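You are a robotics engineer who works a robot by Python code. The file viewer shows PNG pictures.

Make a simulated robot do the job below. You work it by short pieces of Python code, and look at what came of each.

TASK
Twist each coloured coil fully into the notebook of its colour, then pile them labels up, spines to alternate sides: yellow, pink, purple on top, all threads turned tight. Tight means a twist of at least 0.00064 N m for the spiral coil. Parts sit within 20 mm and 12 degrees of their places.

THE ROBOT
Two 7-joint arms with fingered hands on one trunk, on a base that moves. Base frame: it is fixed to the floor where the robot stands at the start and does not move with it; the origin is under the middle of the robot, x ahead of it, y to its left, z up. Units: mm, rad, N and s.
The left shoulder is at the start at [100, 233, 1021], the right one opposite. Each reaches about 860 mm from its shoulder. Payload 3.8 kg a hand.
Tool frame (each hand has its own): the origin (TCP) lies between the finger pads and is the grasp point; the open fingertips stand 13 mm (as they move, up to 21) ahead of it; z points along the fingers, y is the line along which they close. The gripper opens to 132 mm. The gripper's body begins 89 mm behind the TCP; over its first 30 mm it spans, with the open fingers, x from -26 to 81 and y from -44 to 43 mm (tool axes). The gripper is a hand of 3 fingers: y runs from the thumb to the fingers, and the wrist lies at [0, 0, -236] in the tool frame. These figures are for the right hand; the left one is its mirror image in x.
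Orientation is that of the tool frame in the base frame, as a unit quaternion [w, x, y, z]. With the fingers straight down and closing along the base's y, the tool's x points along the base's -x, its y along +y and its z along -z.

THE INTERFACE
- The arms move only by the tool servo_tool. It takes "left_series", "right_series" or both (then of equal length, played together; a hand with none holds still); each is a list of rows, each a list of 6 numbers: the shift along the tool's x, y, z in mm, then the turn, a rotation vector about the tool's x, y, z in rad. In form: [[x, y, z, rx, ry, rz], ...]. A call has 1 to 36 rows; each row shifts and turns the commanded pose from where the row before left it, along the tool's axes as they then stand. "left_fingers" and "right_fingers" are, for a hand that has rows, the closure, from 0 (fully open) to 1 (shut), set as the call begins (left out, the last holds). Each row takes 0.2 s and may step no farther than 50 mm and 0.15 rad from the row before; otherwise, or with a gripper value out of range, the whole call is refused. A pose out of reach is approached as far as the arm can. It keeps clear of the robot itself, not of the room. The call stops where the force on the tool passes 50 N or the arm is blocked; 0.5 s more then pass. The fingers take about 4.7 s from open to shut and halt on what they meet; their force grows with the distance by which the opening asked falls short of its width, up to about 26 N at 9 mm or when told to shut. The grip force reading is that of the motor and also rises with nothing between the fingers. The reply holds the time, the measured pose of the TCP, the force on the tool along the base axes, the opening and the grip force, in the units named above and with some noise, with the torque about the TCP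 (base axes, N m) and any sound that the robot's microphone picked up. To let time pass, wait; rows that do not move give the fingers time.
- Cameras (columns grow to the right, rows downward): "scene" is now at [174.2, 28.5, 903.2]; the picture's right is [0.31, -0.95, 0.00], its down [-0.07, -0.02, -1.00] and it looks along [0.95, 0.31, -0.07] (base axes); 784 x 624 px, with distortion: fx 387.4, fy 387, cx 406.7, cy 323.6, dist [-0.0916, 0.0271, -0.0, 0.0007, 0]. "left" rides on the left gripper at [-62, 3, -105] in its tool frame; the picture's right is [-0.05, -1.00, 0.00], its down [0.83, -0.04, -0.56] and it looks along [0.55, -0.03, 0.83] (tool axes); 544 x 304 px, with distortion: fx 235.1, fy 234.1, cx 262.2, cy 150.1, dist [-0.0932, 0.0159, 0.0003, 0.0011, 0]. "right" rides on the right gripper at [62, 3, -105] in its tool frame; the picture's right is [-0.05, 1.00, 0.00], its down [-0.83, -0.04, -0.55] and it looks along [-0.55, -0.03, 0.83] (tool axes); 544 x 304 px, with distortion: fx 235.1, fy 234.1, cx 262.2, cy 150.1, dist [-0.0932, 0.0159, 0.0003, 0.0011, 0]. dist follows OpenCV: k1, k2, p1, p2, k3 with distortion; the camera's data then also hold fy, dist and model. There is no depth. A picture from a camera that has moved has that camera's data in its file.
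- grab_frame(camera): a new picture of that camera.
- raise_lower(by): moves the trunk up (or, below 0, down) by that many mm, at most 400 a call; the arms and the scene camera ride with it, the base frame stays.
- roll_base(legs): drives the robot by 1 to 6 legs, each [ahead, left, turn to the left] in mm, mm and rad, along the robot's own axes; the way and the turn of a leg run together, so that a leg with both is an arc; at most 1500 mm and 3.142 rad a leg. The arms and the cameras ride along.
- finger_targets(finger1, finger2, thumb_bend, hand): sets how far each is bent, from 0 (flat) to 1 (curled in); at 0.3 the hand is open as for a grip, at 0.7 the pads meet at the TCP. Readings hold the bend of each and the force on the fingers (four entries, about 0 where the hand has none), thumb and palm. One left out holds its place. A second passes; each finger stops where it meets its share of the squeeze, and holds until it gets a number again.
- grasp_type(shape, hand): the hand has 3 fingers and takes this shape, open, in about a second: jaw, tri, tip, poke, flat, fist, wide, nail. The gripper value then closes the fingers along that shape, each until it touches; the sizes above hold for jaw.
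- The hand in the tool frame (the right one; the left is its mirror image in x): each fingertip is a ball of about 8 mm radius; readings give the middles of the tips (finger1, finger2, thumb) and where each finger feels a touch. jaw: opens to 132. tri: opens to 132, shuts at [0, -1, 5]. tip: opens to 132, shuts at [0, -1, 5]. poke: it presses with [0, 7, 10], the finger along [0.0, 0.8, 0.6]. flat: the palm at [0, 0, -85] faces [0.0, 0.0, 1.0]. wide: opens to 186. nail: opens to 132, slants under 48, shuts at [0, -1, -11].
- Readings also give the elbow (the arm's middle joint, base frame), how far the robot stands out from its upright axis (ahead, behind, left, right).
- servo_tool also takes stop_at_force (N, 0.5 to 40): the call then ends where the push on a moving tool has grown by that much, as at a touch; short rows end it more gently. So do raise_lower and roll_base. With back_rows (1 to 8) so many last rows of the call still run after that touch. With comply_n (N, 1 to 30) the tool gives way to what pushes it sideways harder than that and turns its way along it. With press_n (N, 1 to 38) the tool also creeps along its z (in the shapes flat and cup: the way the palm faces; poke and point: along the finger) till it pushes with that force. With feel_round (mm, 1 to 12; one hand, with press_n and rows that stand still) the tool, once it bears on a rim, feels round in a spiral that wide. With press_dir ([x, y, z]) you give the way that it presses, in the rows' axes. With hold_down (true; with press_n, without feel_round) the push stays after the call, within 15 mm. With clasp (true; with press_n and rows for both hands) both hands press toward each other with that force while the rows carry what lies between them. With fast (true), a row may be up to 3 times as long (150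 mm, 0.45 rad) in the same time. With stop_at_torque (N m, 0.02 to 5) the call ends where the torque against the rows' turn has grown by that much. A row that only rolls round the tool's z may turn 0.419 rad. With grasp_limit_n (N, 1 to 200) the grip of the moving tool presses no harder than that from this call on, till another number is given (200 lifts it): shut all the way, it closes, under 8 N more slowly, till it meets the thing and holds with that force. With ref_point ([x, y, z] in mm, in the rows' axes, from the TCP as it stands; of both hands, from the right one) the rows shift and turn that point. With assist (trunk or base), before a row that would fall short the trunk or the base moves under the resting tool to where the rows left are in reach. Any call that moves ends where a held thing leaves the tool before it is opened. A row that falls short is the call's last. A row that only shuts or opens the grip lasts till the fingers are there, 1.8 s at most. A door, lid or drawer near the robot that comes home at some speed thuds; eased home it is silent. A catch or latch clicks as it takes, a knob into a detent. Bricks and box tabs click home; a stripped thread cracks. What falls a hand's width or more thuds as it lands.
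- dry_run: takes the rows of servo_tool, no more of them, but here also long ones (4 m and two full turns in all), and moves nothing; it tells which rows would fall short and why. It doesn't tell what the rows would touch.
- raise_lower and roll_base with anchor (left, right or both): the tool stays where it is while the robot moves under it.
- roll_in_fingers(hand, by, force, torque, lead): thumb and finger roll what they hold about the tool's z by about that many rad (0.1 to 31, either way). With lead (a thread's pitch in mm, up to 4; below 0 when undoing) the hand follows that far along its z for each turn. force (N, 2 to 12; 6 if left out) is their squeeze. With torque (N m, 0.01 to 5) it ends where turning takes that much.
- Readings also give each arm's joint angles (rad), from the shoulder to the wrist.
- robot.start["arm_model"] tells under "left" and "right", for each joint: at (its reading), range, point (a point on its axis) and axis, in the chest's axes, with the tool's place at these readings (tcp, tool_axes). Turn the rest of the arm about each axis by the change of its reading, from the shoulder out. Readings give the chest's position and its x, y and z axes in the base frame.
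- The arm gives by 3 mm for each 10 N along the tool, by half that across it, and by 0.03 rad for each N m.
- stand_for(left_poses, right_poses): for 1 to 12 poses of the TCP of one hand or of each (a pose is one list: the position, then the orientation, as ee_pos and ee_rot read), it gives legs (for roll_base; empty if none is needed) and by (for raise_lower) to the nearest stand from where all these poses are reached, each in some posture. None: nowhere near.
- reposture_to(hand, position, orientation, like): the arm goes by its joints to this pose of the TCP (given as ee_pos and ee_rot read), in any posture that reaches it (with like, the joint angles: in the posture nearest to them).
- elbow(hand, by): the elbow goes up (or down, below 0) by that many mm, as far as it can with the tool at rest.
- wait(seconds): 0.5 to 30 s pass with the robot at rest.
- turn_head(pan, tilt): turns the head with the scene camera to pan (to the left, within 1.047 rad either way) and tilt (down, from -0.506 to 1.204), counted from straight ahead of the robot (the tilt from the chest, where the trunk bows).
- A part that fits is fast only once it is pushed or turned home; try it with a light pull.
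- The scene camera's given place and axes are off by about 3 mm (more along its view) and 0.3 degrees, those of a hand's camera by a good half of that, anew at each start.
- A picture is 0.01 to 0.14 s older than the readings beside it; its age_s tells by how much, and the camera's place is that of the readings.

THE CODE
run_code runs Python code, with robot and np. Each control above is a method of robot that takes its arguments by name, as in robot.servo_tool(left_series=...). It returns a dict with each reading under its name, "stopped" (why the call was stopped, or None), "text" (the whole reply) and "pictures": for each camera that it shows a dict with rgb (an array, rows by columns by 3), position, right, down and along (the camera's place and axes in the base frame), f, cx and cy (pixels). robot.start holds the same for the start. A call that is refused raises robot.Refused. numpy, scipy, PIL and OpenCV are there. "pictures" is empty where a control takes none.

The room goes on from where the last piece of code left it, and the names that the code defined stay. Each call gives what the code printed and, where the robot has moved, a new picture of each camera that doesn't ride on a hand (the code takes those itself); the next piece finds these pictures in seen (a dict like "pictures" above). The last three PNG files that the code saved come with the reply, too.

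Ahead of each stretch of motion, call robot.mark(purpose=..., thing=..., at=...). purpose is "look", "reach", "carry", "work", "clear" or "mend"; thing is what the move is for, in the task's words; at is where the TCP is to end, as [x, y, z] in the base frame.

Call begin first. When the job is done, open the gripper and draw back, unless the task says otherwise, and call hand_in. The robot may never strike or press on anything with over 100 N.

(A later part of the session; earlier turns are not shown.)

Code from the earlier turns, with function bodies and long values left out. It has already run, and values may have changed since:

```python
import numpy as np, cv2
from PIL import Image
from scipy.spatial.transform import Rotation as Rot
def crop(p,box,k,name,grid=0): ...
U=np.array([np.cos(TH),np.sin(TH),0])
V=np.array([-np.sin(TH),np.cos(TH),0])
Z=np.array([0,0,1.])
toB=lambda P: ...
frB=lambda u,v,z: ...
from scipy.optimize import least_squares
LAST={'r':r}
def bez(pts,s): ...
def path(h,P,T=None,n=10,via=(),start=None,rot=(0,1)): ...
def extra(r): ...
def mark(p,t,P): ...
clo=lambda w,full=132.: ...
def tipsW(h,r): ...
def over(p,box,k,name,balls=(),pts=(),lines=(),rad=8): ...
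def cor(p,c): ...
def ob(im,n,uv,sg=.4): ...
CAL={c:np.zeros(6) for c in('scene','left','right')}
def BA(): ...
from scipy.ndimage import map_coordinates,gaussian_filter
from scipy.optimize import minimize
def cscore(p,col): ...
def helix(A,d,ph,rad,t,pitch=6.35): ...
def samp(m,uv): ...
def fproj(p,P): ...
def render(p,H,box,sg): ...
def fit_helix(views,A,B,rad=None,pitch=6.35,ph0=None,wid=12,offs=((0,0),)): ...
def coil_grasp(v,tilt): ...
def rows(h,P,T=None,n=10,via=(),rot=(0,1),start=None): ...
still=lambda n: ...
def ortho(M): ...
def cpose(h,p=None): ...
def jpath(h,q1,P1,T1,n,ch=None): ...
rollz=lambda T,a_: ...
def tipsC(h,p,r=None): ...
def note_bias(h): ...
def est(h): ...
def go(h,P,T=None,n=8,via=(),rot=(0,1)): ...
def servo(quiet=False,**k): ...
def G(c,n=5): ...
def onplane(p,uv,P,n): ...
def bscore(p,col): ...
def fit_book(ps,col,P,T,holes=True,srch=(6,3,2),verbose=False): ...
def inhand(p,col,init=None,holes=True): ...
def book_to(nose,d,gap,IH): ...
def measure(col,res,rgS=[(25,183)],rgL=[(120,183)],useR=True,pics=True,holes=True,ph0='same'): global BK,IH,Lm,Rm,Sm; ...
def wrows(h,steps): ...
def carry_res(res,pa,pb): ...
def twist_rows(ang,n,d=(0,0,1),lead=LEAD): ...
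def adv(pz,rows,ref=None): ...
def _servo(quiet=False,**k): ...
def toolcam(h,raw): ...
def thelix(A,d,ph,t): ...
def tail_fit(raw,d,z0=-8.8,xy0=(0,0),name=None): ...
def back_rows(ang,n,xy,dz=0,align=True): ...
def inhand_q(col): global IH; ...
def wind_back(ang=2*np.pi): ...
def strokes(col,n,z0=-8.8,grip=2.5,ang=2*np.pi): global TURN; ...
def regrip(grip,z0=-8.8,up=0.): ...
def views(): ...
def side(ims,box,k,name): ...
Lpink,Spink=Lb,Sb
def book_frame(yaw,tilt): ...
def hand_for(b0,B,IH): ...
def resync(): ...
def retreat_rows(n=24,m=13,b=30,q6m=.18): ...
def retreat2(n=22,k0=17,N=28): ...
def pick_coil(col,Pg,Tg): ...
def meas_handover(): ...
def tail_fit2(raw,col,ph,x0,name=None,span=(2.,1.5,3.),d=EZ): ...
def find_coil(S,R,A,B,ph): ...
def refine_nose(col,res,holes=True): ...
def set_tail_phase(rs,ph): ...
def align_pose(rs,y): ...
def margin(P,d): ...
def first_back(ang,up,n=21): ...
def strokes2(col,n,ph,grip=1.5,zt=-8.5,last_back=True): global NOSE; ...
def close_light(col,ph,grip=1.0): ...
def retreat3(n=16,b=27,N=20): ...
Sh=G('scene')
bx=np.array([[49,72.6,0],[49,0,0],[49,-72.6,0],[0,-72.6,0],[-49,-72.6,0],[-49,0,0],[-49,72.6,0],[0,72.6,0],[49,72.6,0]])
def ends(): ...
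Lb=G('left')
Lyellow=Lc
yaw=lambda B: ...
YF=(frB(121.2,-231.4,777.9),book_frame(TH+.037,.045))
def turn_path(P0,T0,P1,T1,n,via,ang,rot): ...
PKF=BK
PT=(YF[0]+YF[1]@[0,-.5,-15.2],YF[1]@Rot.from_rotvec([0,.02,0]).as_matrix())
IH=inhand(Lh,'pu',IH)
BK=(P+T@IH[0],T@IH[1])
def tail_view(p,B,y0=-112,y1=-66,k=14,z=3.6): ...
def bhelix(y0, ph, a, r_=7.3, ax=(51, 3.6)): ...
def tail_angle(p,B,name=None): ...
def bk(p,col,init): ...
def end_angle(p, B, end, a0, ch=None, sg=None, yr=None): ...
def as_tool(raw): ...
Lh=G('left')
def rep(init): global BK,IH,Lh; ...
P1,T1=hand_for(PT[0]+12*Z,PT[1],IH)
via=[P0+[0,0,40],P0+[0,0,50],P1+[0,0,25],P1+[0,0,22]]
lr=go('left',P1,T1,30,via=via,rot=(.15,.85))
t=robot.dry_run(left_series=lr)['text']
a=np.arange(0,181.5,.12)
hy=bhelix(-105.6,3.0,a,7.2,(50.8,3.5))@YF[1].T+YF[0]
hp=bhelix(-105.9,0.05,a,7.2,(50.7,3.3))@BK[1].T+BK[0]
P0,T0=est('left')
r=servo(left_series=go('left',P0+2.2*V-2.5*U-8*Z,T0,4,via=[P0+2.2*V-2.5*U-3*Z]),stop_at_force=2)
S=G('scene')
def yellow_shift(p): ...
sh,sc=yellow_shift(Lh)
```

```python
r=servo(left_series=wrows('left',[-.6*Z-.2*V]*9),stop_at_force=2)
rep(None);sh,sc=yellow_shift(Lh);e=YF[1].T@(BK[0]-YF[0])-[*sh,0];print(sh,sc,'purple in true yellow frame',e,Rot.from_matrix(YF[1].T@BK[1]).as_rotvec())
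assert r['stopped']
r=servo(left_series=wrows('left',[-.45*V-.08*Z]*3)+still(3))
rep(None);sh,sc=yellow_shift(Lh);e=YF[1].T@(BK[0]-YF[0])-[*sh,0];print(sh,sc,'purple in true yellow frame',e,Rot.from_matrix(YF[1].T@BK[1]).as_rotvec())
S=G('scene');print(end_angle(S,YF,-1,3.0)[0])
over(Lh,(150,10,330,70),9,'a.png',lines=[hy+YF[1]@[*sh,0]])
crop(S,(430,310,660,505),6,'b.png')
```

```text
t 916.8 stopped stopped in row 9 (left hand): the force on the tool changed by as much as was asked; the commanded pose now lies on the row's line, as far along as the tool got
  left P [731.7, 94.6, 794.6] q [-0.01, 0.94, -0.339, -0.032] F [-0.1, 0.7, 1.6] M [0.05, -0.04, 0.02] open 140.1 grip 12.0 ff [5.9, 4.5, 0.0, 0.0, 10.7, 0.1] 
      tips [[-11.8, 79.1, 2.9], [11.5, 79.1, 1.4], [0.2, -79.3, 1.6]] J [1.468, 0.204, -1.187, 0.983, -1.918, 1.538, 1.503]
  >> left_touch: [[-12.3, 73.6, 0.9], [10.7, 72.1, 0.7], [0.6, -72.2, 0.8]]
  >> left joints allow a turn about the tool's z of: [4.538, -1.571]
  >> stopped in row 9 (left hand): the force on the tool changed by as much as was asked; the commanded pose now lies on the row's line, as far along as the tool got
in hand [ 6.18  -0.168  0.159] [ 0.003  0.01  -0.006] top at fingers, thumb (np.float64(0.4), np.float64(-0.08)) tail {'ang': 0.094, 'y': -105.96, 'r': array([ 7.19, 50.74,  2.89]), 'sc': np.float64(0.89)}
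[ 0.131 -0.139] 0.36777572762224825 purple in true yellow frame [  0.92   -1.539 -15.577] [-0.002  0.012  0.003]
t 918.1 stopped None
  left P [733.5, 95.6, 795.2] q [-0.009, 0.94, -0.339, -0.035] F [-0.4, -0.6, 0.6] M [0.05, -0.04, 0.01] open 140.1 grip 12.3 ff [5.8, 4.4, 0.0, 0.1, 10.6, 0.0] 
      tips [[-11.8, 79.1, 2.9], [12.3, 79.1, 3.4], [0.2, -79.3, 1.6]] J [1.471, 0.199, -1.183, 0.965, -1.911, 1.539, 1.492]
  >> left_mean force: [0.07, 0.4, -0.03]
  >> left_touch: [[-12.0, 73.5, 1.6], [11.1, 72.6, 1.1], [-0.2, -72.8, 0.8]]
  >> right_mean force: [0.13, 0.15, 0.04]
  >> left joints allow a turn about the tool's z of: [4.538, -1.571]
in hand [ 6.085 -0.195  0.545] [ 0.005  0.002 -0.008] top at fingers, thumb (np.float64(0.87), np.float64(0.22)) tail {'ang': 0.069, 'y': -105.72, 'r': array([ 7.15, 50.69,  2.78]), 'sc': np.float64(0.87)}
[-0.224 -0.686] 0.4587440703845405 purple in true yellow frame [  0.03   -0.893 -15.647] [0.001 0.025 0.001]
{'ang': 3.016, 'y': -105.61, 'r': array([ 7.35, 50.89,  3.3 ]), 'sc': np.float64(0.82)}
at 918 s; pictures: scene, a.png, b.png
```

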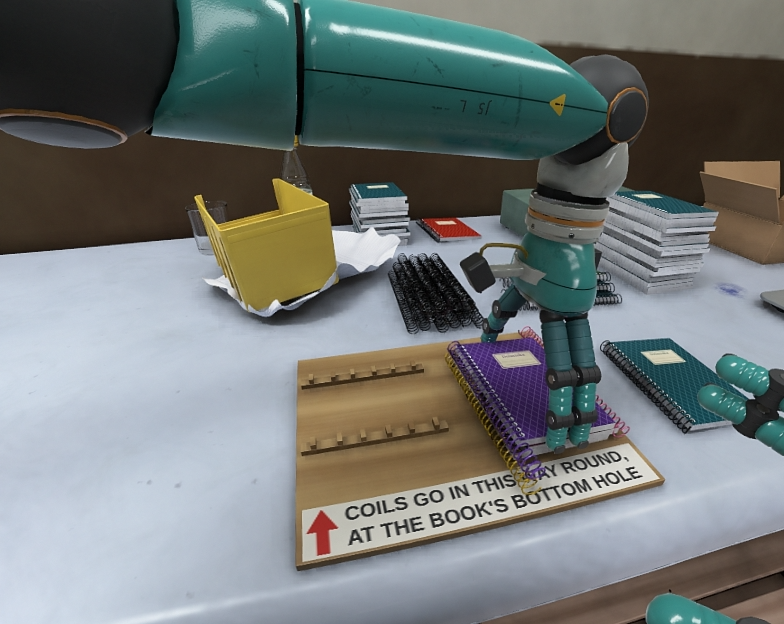

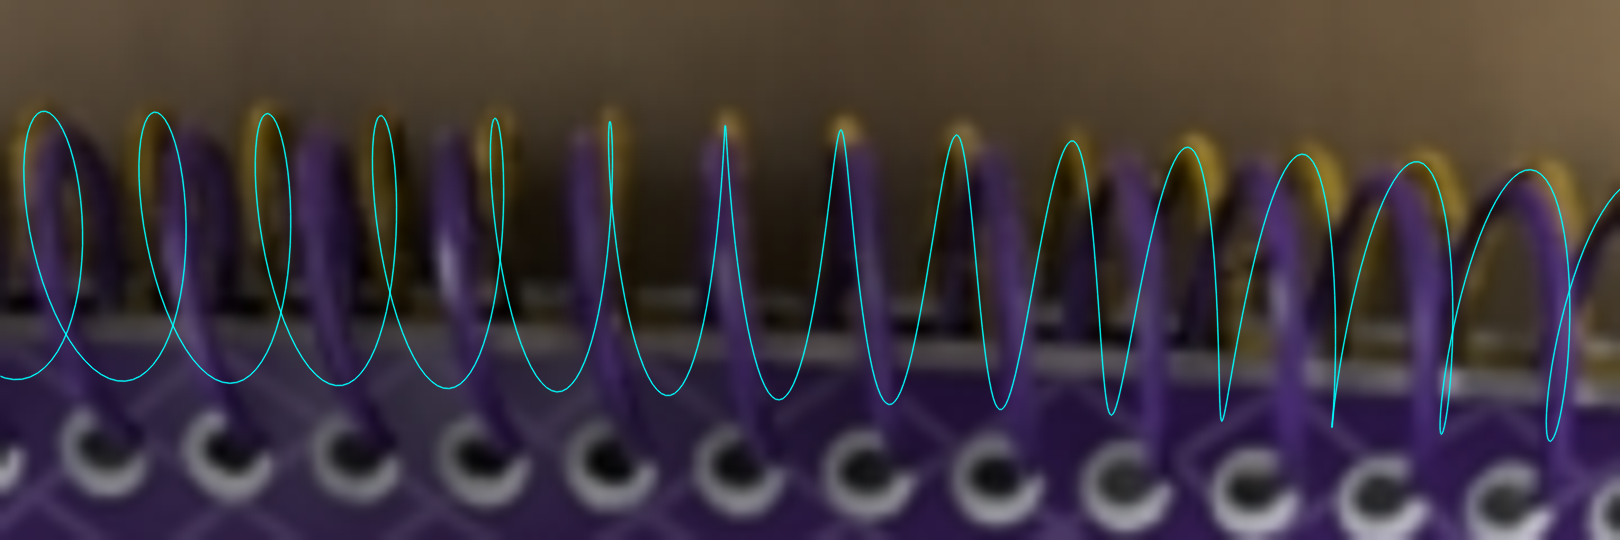

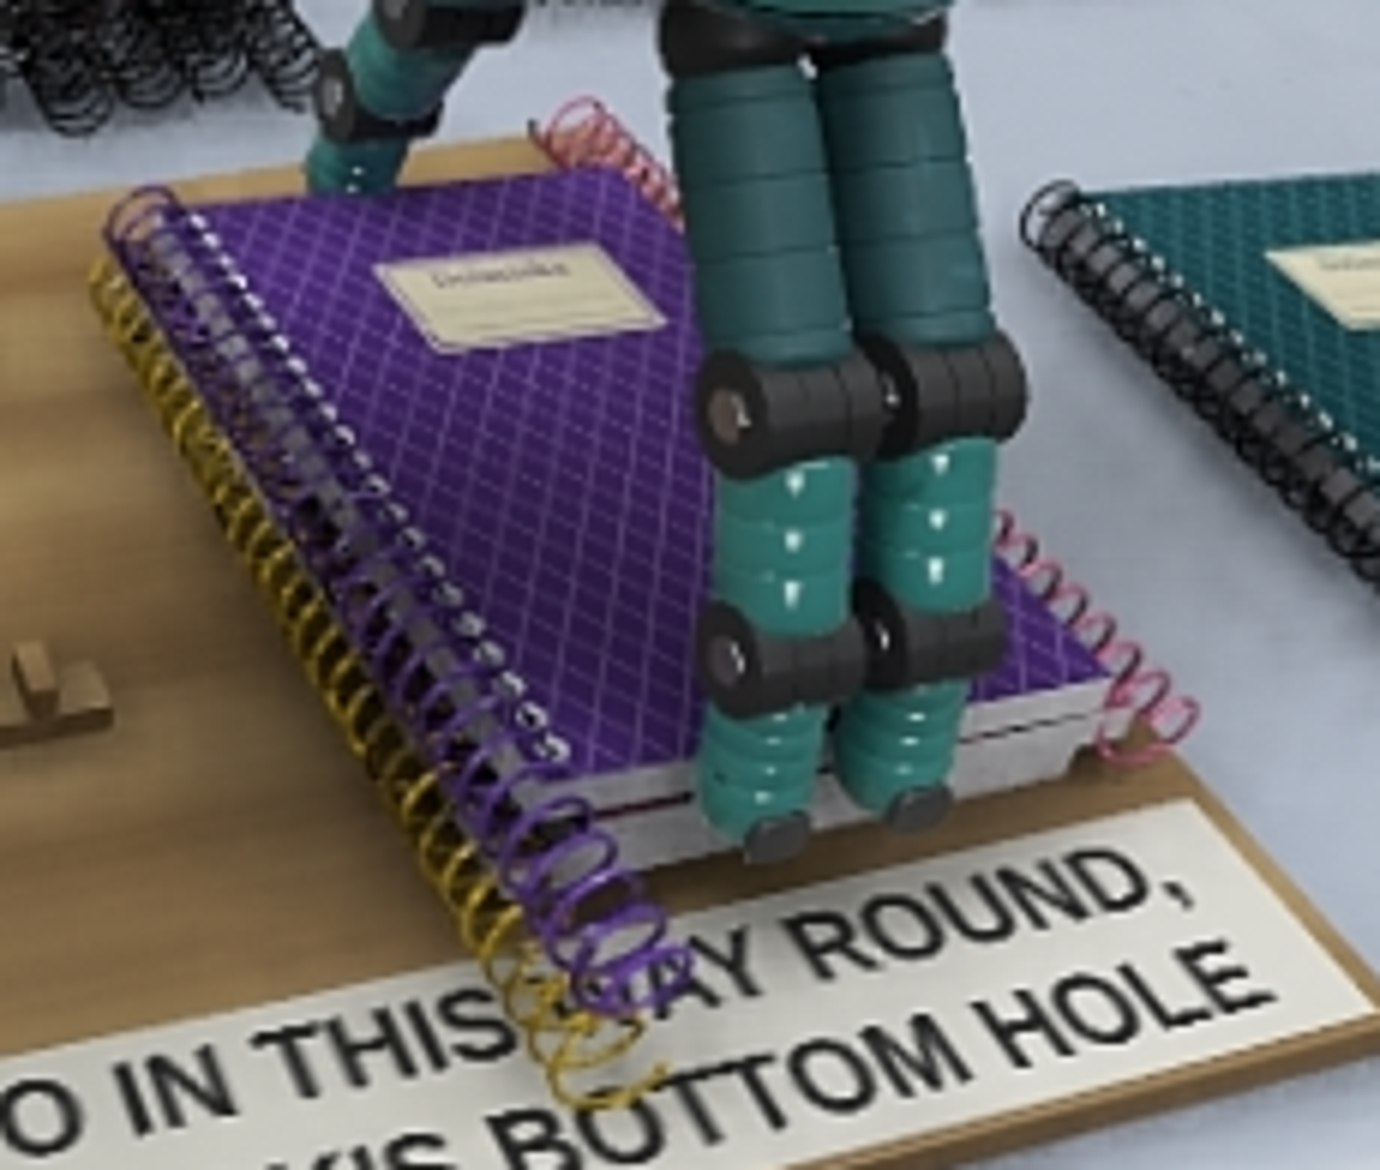

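```python
P0,T0=est('left');PE=frB(70,-20,960)
mark('clear','pile of notebooks',PE)
r=servo(left_series=still(2)+go('left',P0+20*Z,T0,5),left_fingers=clo(164,186))
Lh=G('left',8);PUF=bk(Lh,'pu',BK);BK=PUF;sh,sc=yellow_shift(Lh)
print('purple in yellow frame',YF[1].T@(PUF[0]-YF[0]),sh,sc,Rot.from_matrix(YF[1].T@PUF[1]).as_rotvec(),'tail',end_angle(Lh,PUF,-1,0)[0])
S=G('scene',8);print('yellow tail',end_angle(S,YF,-1,3.0)[0],'pink tail',end_angle(S,PKF,-1,3.0)[0],'pink nose',end_angle(S,PKF,1,2.3)[0])
crop(Lh,(0,0,544,304),3,'a.png');crop(S,(430,310,660,505),6,'b.png')
```

```text
t 920.8 stopped None
  left P [733.8, 95.5, 815.3] q [-0.007, 0.94, -0.338, -0.036] F [-0.3, 0.3, 0.4] M [0.0, -0.03, 0.04] open 163.9 grip 0.0 ff [0.0, 0.1, 0.0, 0.0, 0.1, 0.1] 
      tips [[-12.5, 90.1, -4.9], [12.6, 90.3, -5.0], [-0.5, -92.4, -7.4]] J [1.494, 0.222, -1.168, 1.007, -1.892, 1.574, 1.51]
  >> left joints allow a turn about the tool's z of: [4.538, -1.571]
purple in yellow frame [ -0.58   -2.236 -15.622] [-0.552 -1.371] 0.475088565658008 [-0.004  0.01   0.004] tail {'ang': 0.095, 'y': -106.19, 'r': array([ 7.23, 50.49,  2.7 ]), 'sc': np.float64(0.89)}
yellow tail {'ang': 3.014, 'y': -105.67, 'r': array([ 7.32, 50.96,  3.21]), 'sc': np.float64(0.8)} pink tail {'ang': 3.5, 'y': -104.49, 'r': array([ 7.08, 50.91,  3.66]), 'sc': np.float64(0.73)} pink nose {'ang': 2.284, 'y': 77.88, 'r': array([ 7.65, 51.36,  3.34]), 'sc': np.float64(0.65)}
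at 921 s; pictures: scene, a.png, b.png
```

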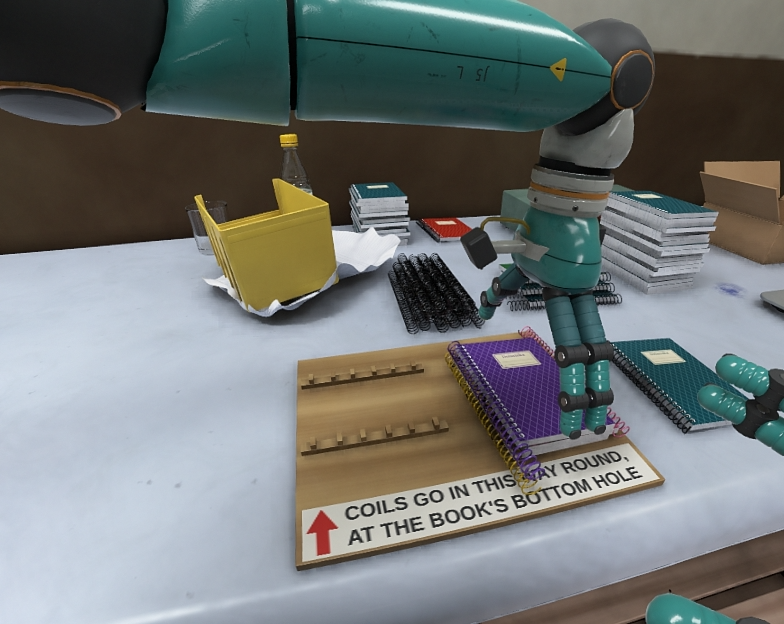

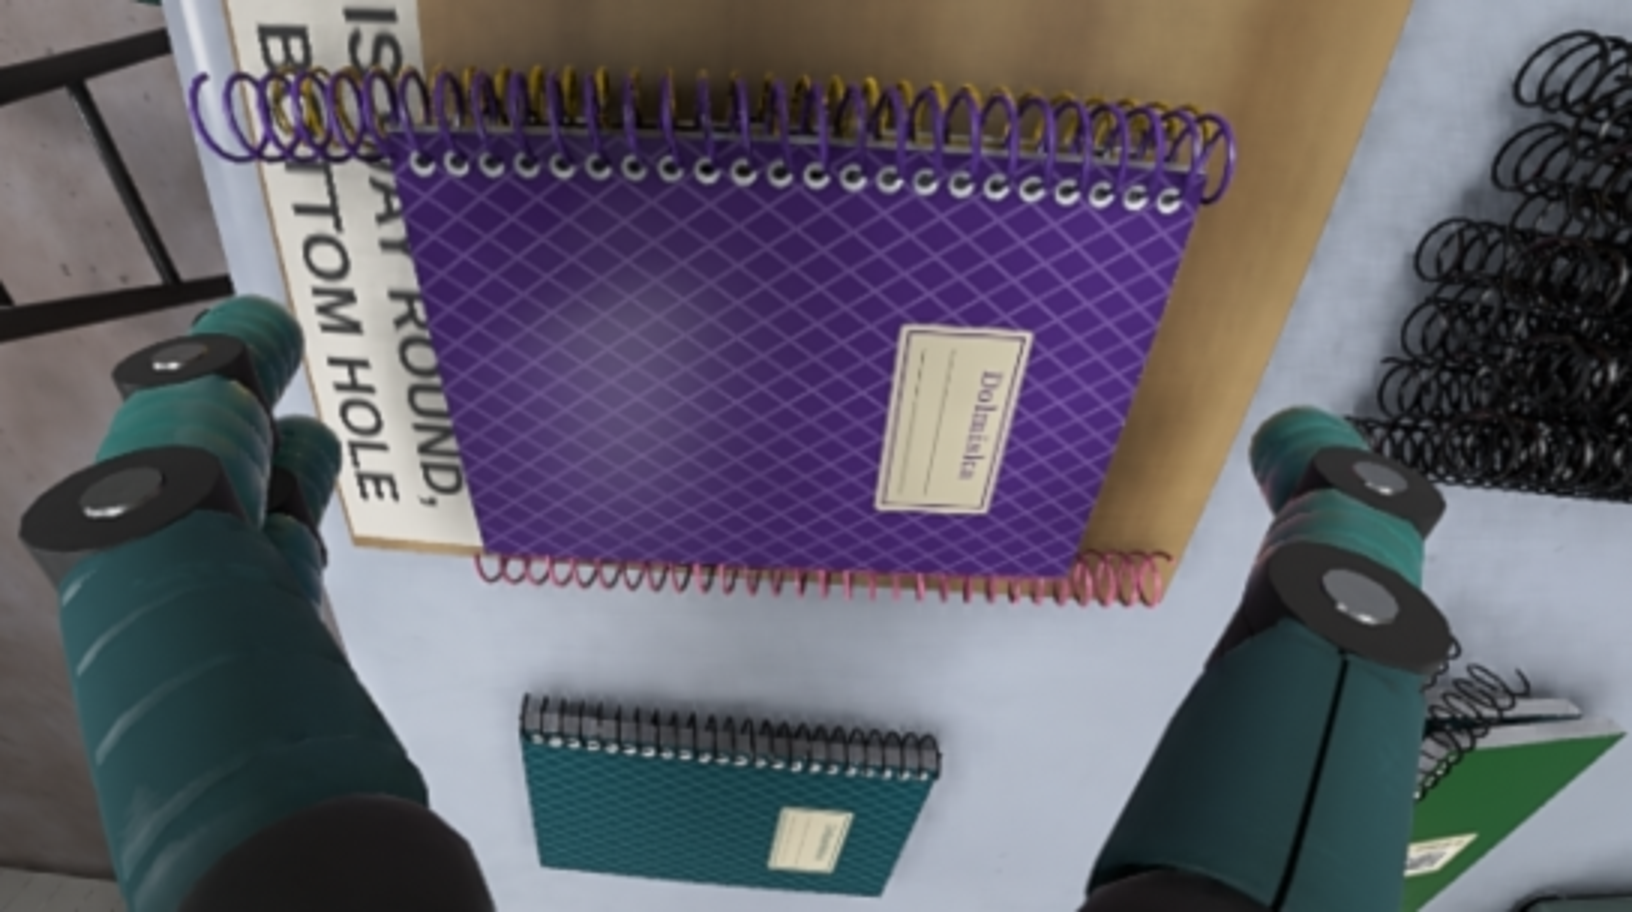

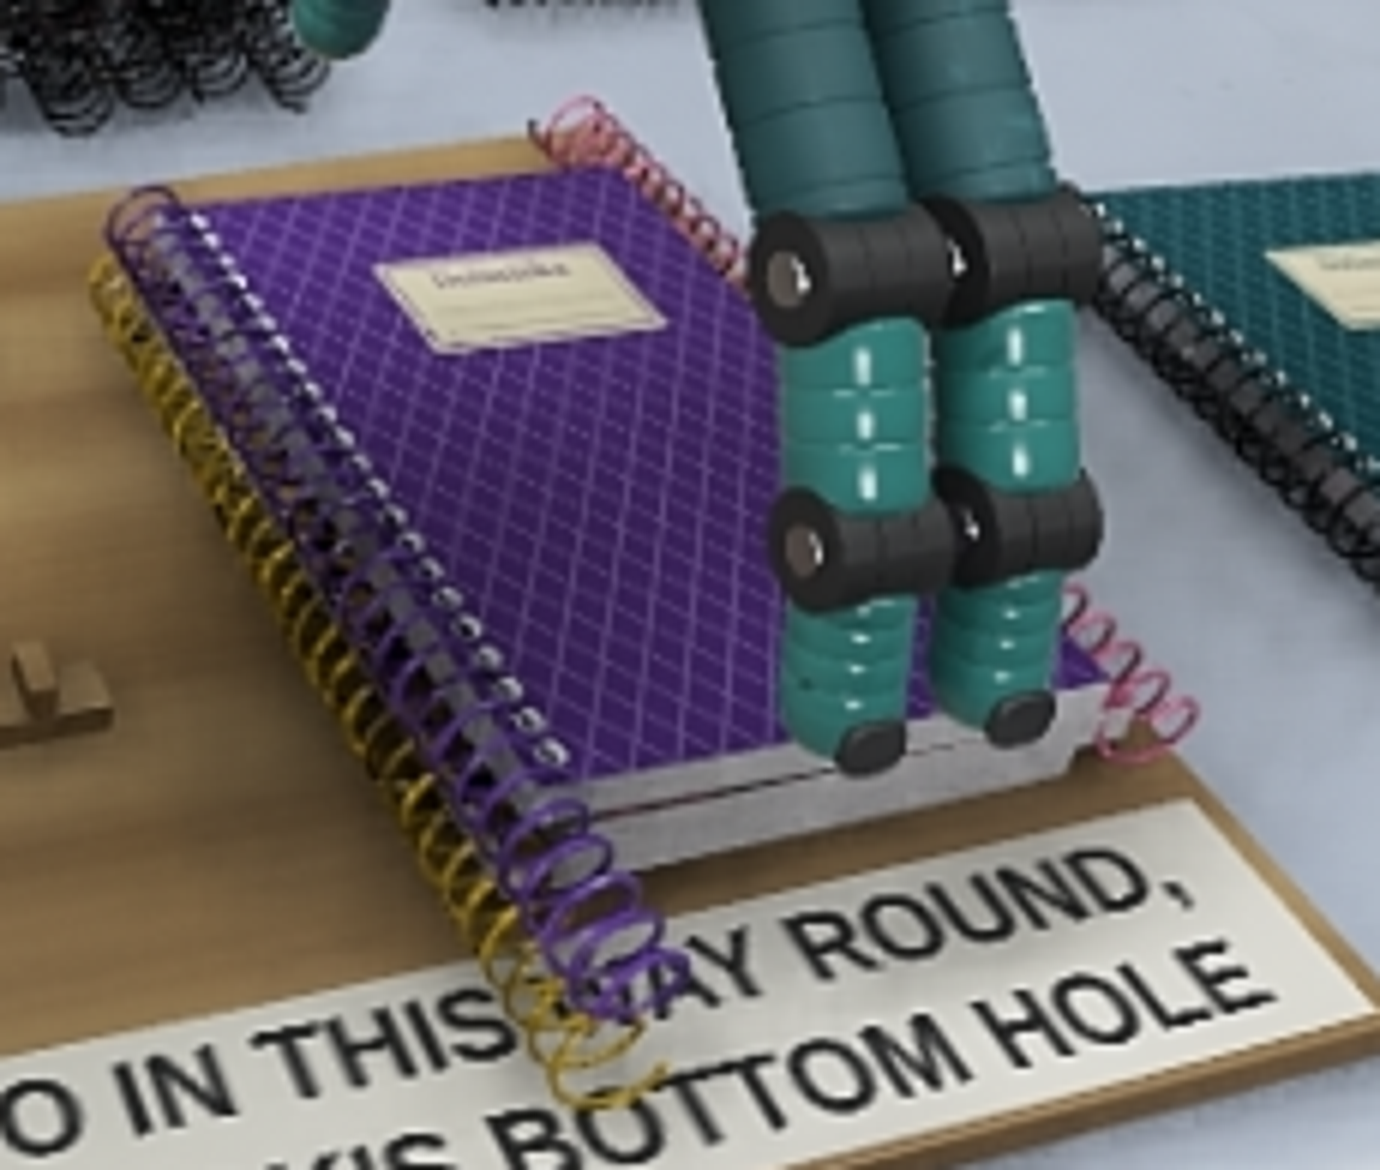

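```python
ims=[]
Bp=(PKF[0]+YF[1]@[*sh,0],PKF[1])
for i in range(3):
    p=G('left',8);o,im=end_angle(p,Bp,-1,3.0);print('pink tail now (hand)',o)
ims.append(im)
Sq=cor(Spink,CAL['scene'])
pts=np.array([[545,180],[1025,285],[690,437]])/5-.4+[150,200];X=np.array([[-49,72.65,0],[-49,-72.65,0]])
Bq0=(np.array([635,339,911.]),book_frame(1.62,0)@Rot.from_rotvec([-.06,0,0]).as_matrix())
o=least_squares(lambda y:np.r_[(fproj(Sq,X@Bq0[1].T+Bq0[0]+y)[0]-pts[:2]).ravel(),y*.05],np.zeros(3));Bq=(Bq0[0]+o.x,Bq0[1])
for i in range(3): Bq=fit_book([Sq],'pi',*Bq,False,verbose=i==2)
print(Bq[0],Bq[1][2])
over(Sq,(165,225,365,330),7,'b.png',lines=[bx@Bq[1].T+Bq[0],bhelix(-105.3,3.0,np.arange(0,181.5,.12),7.2,(50.8,3.5))@Bq[1].T+Bq[0]])
def nose_fixed(p,B):
    g=gaussian_filter(np.log(p['rgb'].astype(float).min(2)+10),.4);a=np.arange(-1.2,1.7,.05)
    f=lambda x:samp(g,fproj(p,bhelix(x[0],0,a,7.2,(x[1],3.4))@B[1].T+B[0])[0]).mean()
    x=minimize(f,min([(y,c) for y in np.arange(74,78,.25) for c in(50.3,50.8,51.3)],key=f),method='Nelder-Mead').x
    aa=np.arange(1.5,3.2,.02);v=np.min([samp(g,fproj(p,bhelix(x[0]+d,0,aa,7.2,(x[1],3.4))@B[1].T+B[0])[0]) for d in(-.4,0,.4)],0)
    lo=v[:20].mean();hi=v.max();return x.round(2),aa[np.argmax(np.exp(v)>(np.exp(lo)+np.exp(hi))/2)].round(2)
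for nm,raw_,col,z0 in(('yellow stop',Lyellow,'ye',1.5),('yellow stop b',Lb,'ye',1.2),('pink stop',Lpink,'pi',-1)):
    p,(P_,T_)=as_tool(raw_);B=bk(p,col,(P_+T_@[-1,-1.5,z0],T_));print(nm,nose_fixed(p,B))
Image.fromarray(np.hstack(ims)).save('a.png')
```

```text
pink tail now (hand) {'ang': 2.955, 'y': -105.51, 'r': array([ 7.29, 51.5 ,  3.37]), 'sc': np.float64(0.85)}
pink tail now (hand) {'ang': 2.975, 'y': -105.46, 'r': array([ 7.3 , 51.48,  3.35]), 'sc': np.float64(0.85)}
pink tail now (hand) {'ang': 2.966, 'y': -105.48, 'r': array([ 7.29, 51.49,  3.36]), 'sc': np.float64(0.85)}
edges 61 holes 0 med 0.07423499030819561
[635.596 337.97  895.437] [ 0.024 -0.018 -1.   ]
yellow stop (array([75.5, 50.4]), np.float64(2.26))
yellow stop b (array([75.55, 50.43]), np.float64(2.26))
pink stop (array([75.52, 50.42]), np.float64(2.3))
at 921 s; pictures: b.png, a.png
```

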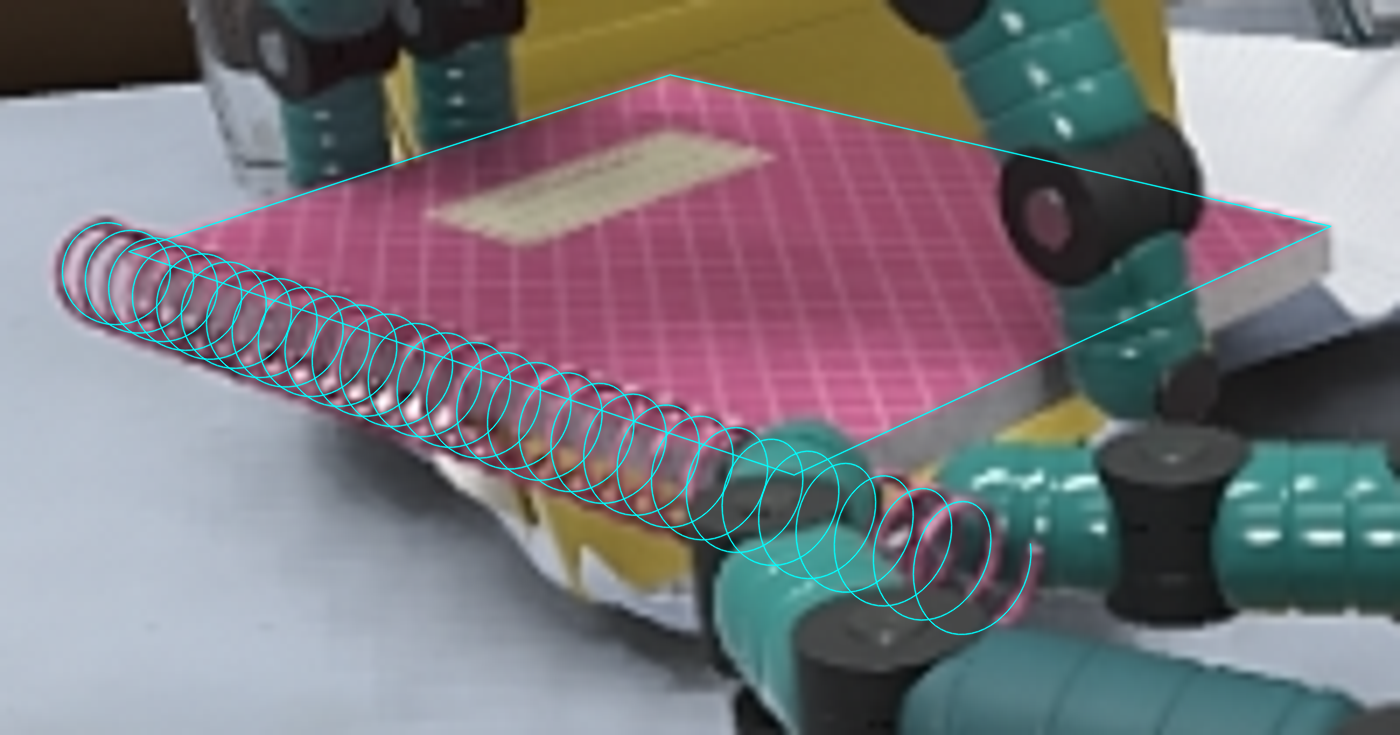

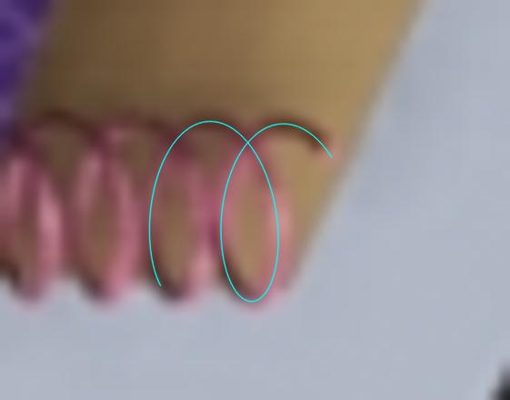

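```python
P0,T0=est('left');PE=frB(115,-30,950)
mark('clear','pile of notebooks',PE)
lr=go('left',PE,T0,12,via=[P0+55*Z+25*V+8*U]);t=robot.dry_run(left_series=lr)['text'];print(t);assert t.startswith('every')
r=servo(left_series=lr,left_fingers=0.0)
Sa_=G('scene',8)
r=robot.wait(seconds=3);LAST['r']=r
S=G('scene',8)
for p in(Sa_,S):
    f=fit_book([p],'pu',*PUF,False);print('purple in yellow frame',YF[1].T@(f[0]-YF[0]),np.degrees(Rot.from_matrix(YF[1].T@f[1]).as_rotvec()),'yellow tail',end_angle(p,YF,-1,3.0)[0]['ang'])
crop(S,(430,310,660,505),6,'a.png')
Image.fromarray(np.hstack([Sh['rgb'],S['rgb']])).save('b.png')
```

```text
every row is in reach
left fingertips at the last pose, as now bent (base frame): [[516.0, 158.0, 956.0], [535.0, 143.0, 955.0], [641.0, 291.0, 956.0]]
t 923.6 stopped None
  left P [582.3, 219.0, 949.2] q [-0.011, 0.942, -0.335, -0.035] F [0.6, 0.5, -0.2] M [-0.01, 0.02, -0.03] open 185.7 grip 0.1 ff [0.0, 0.0, 0.0, 0.1, 0.0, 0.0] 
      tips [[-12.0, 101.6, -12.8], [11.8, 101.9, -13.5], [-0.4, -102.5, -15.5]] J [1.504, 0.923, -1.087, 1.913, -1.581, 1.733, 1.763]
  >> left joints allow a turn about the tool's z of: [4.712, -1.222]
purple in yellow frame [ -0.82   -0.12  -14.359] [-0.063  1.505  0.223] yellow tail 2.981
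purple in yellow frame [ -1.459   0.379 -13.901] [-0.16   1.736 -0.018] yellow tail 2.962
at 927 s; pictures: scene, a.png, b.png
```

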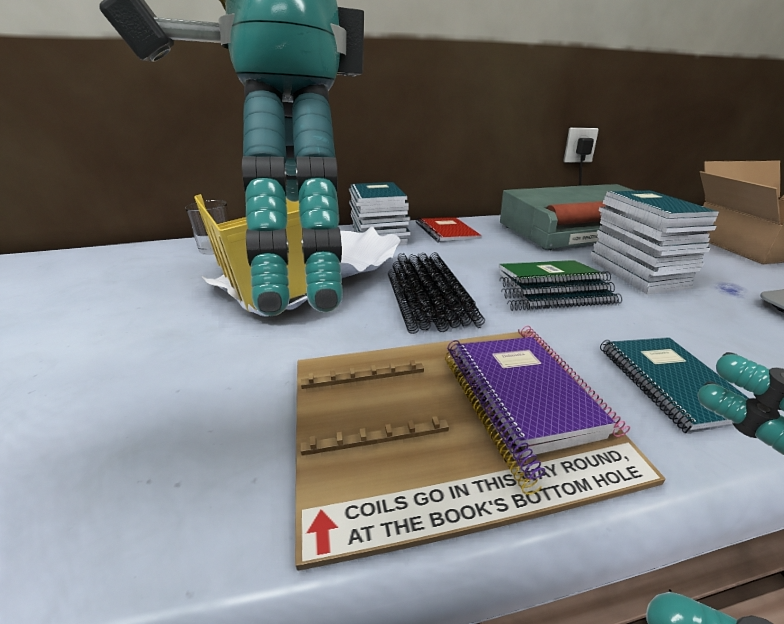

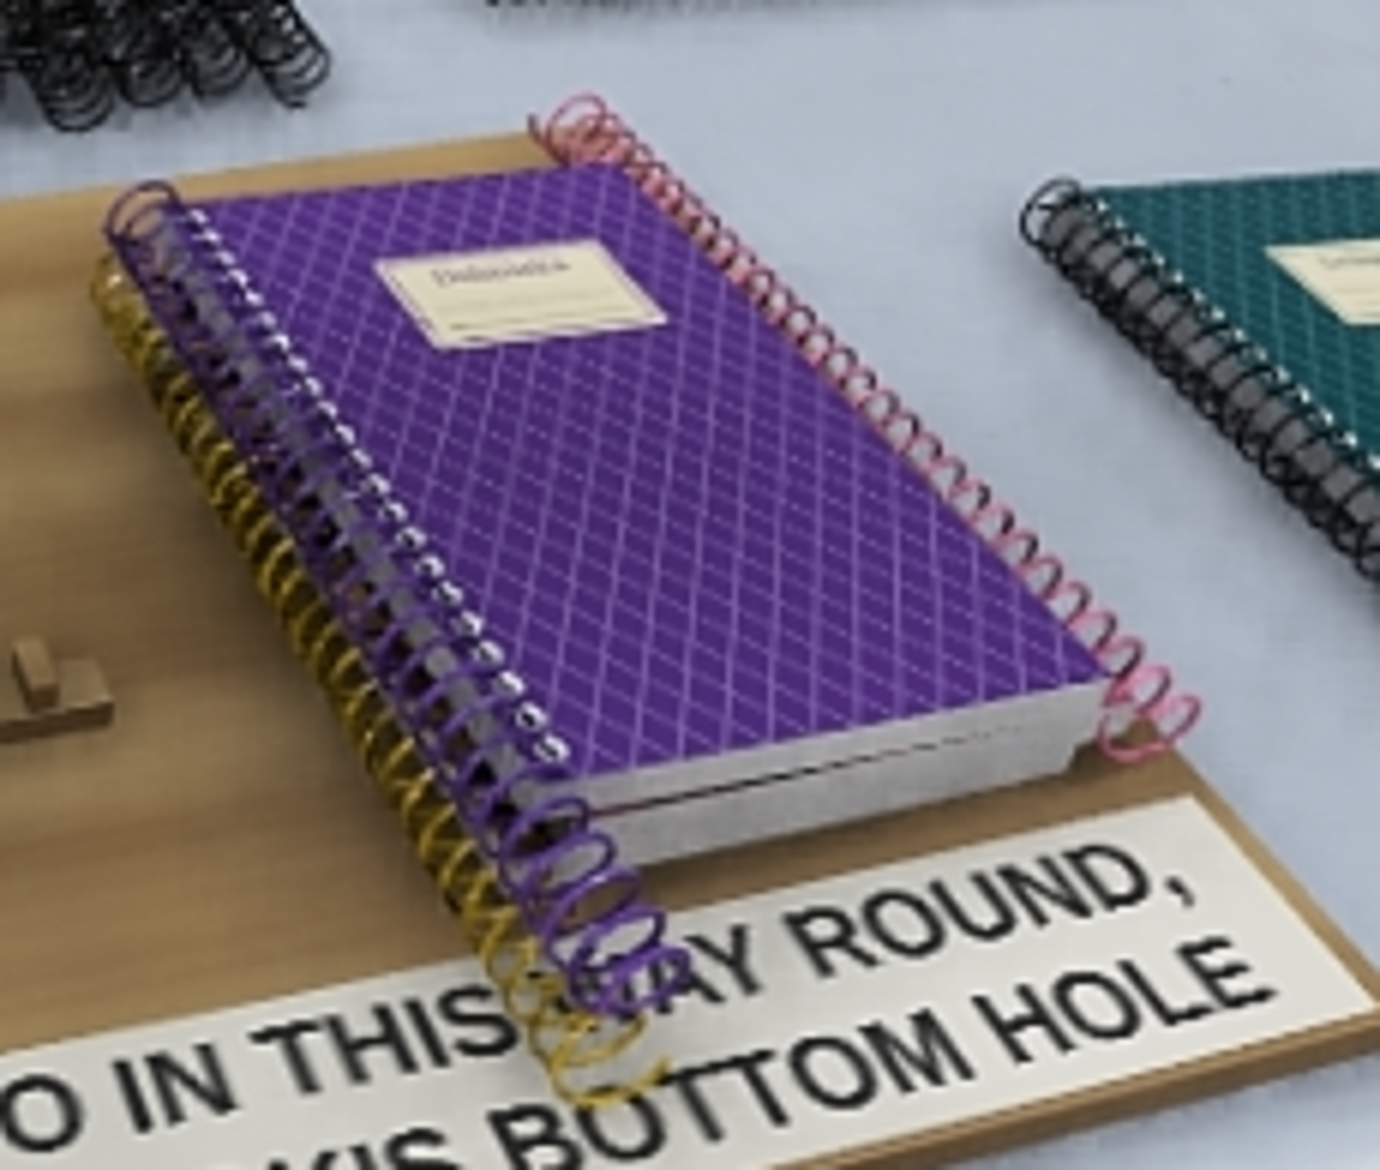

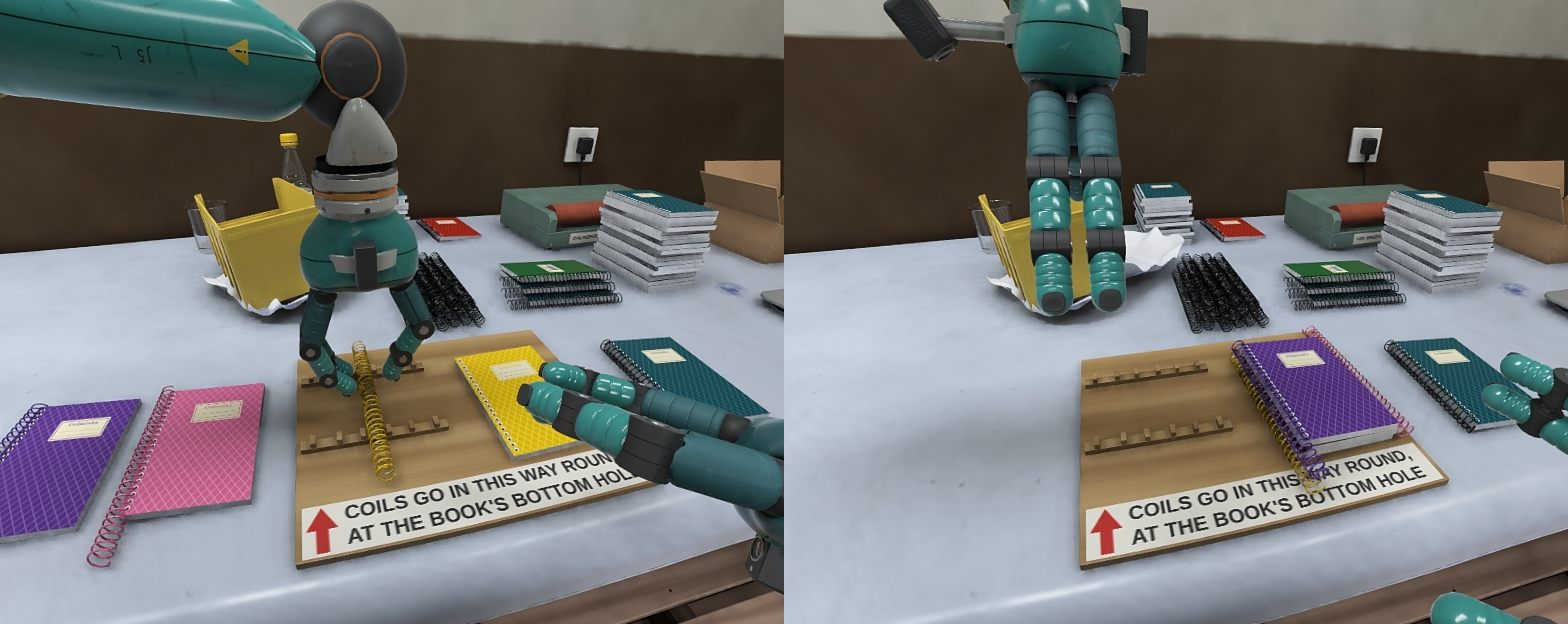

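Request:
hand_in()

```text
Handed in.
```

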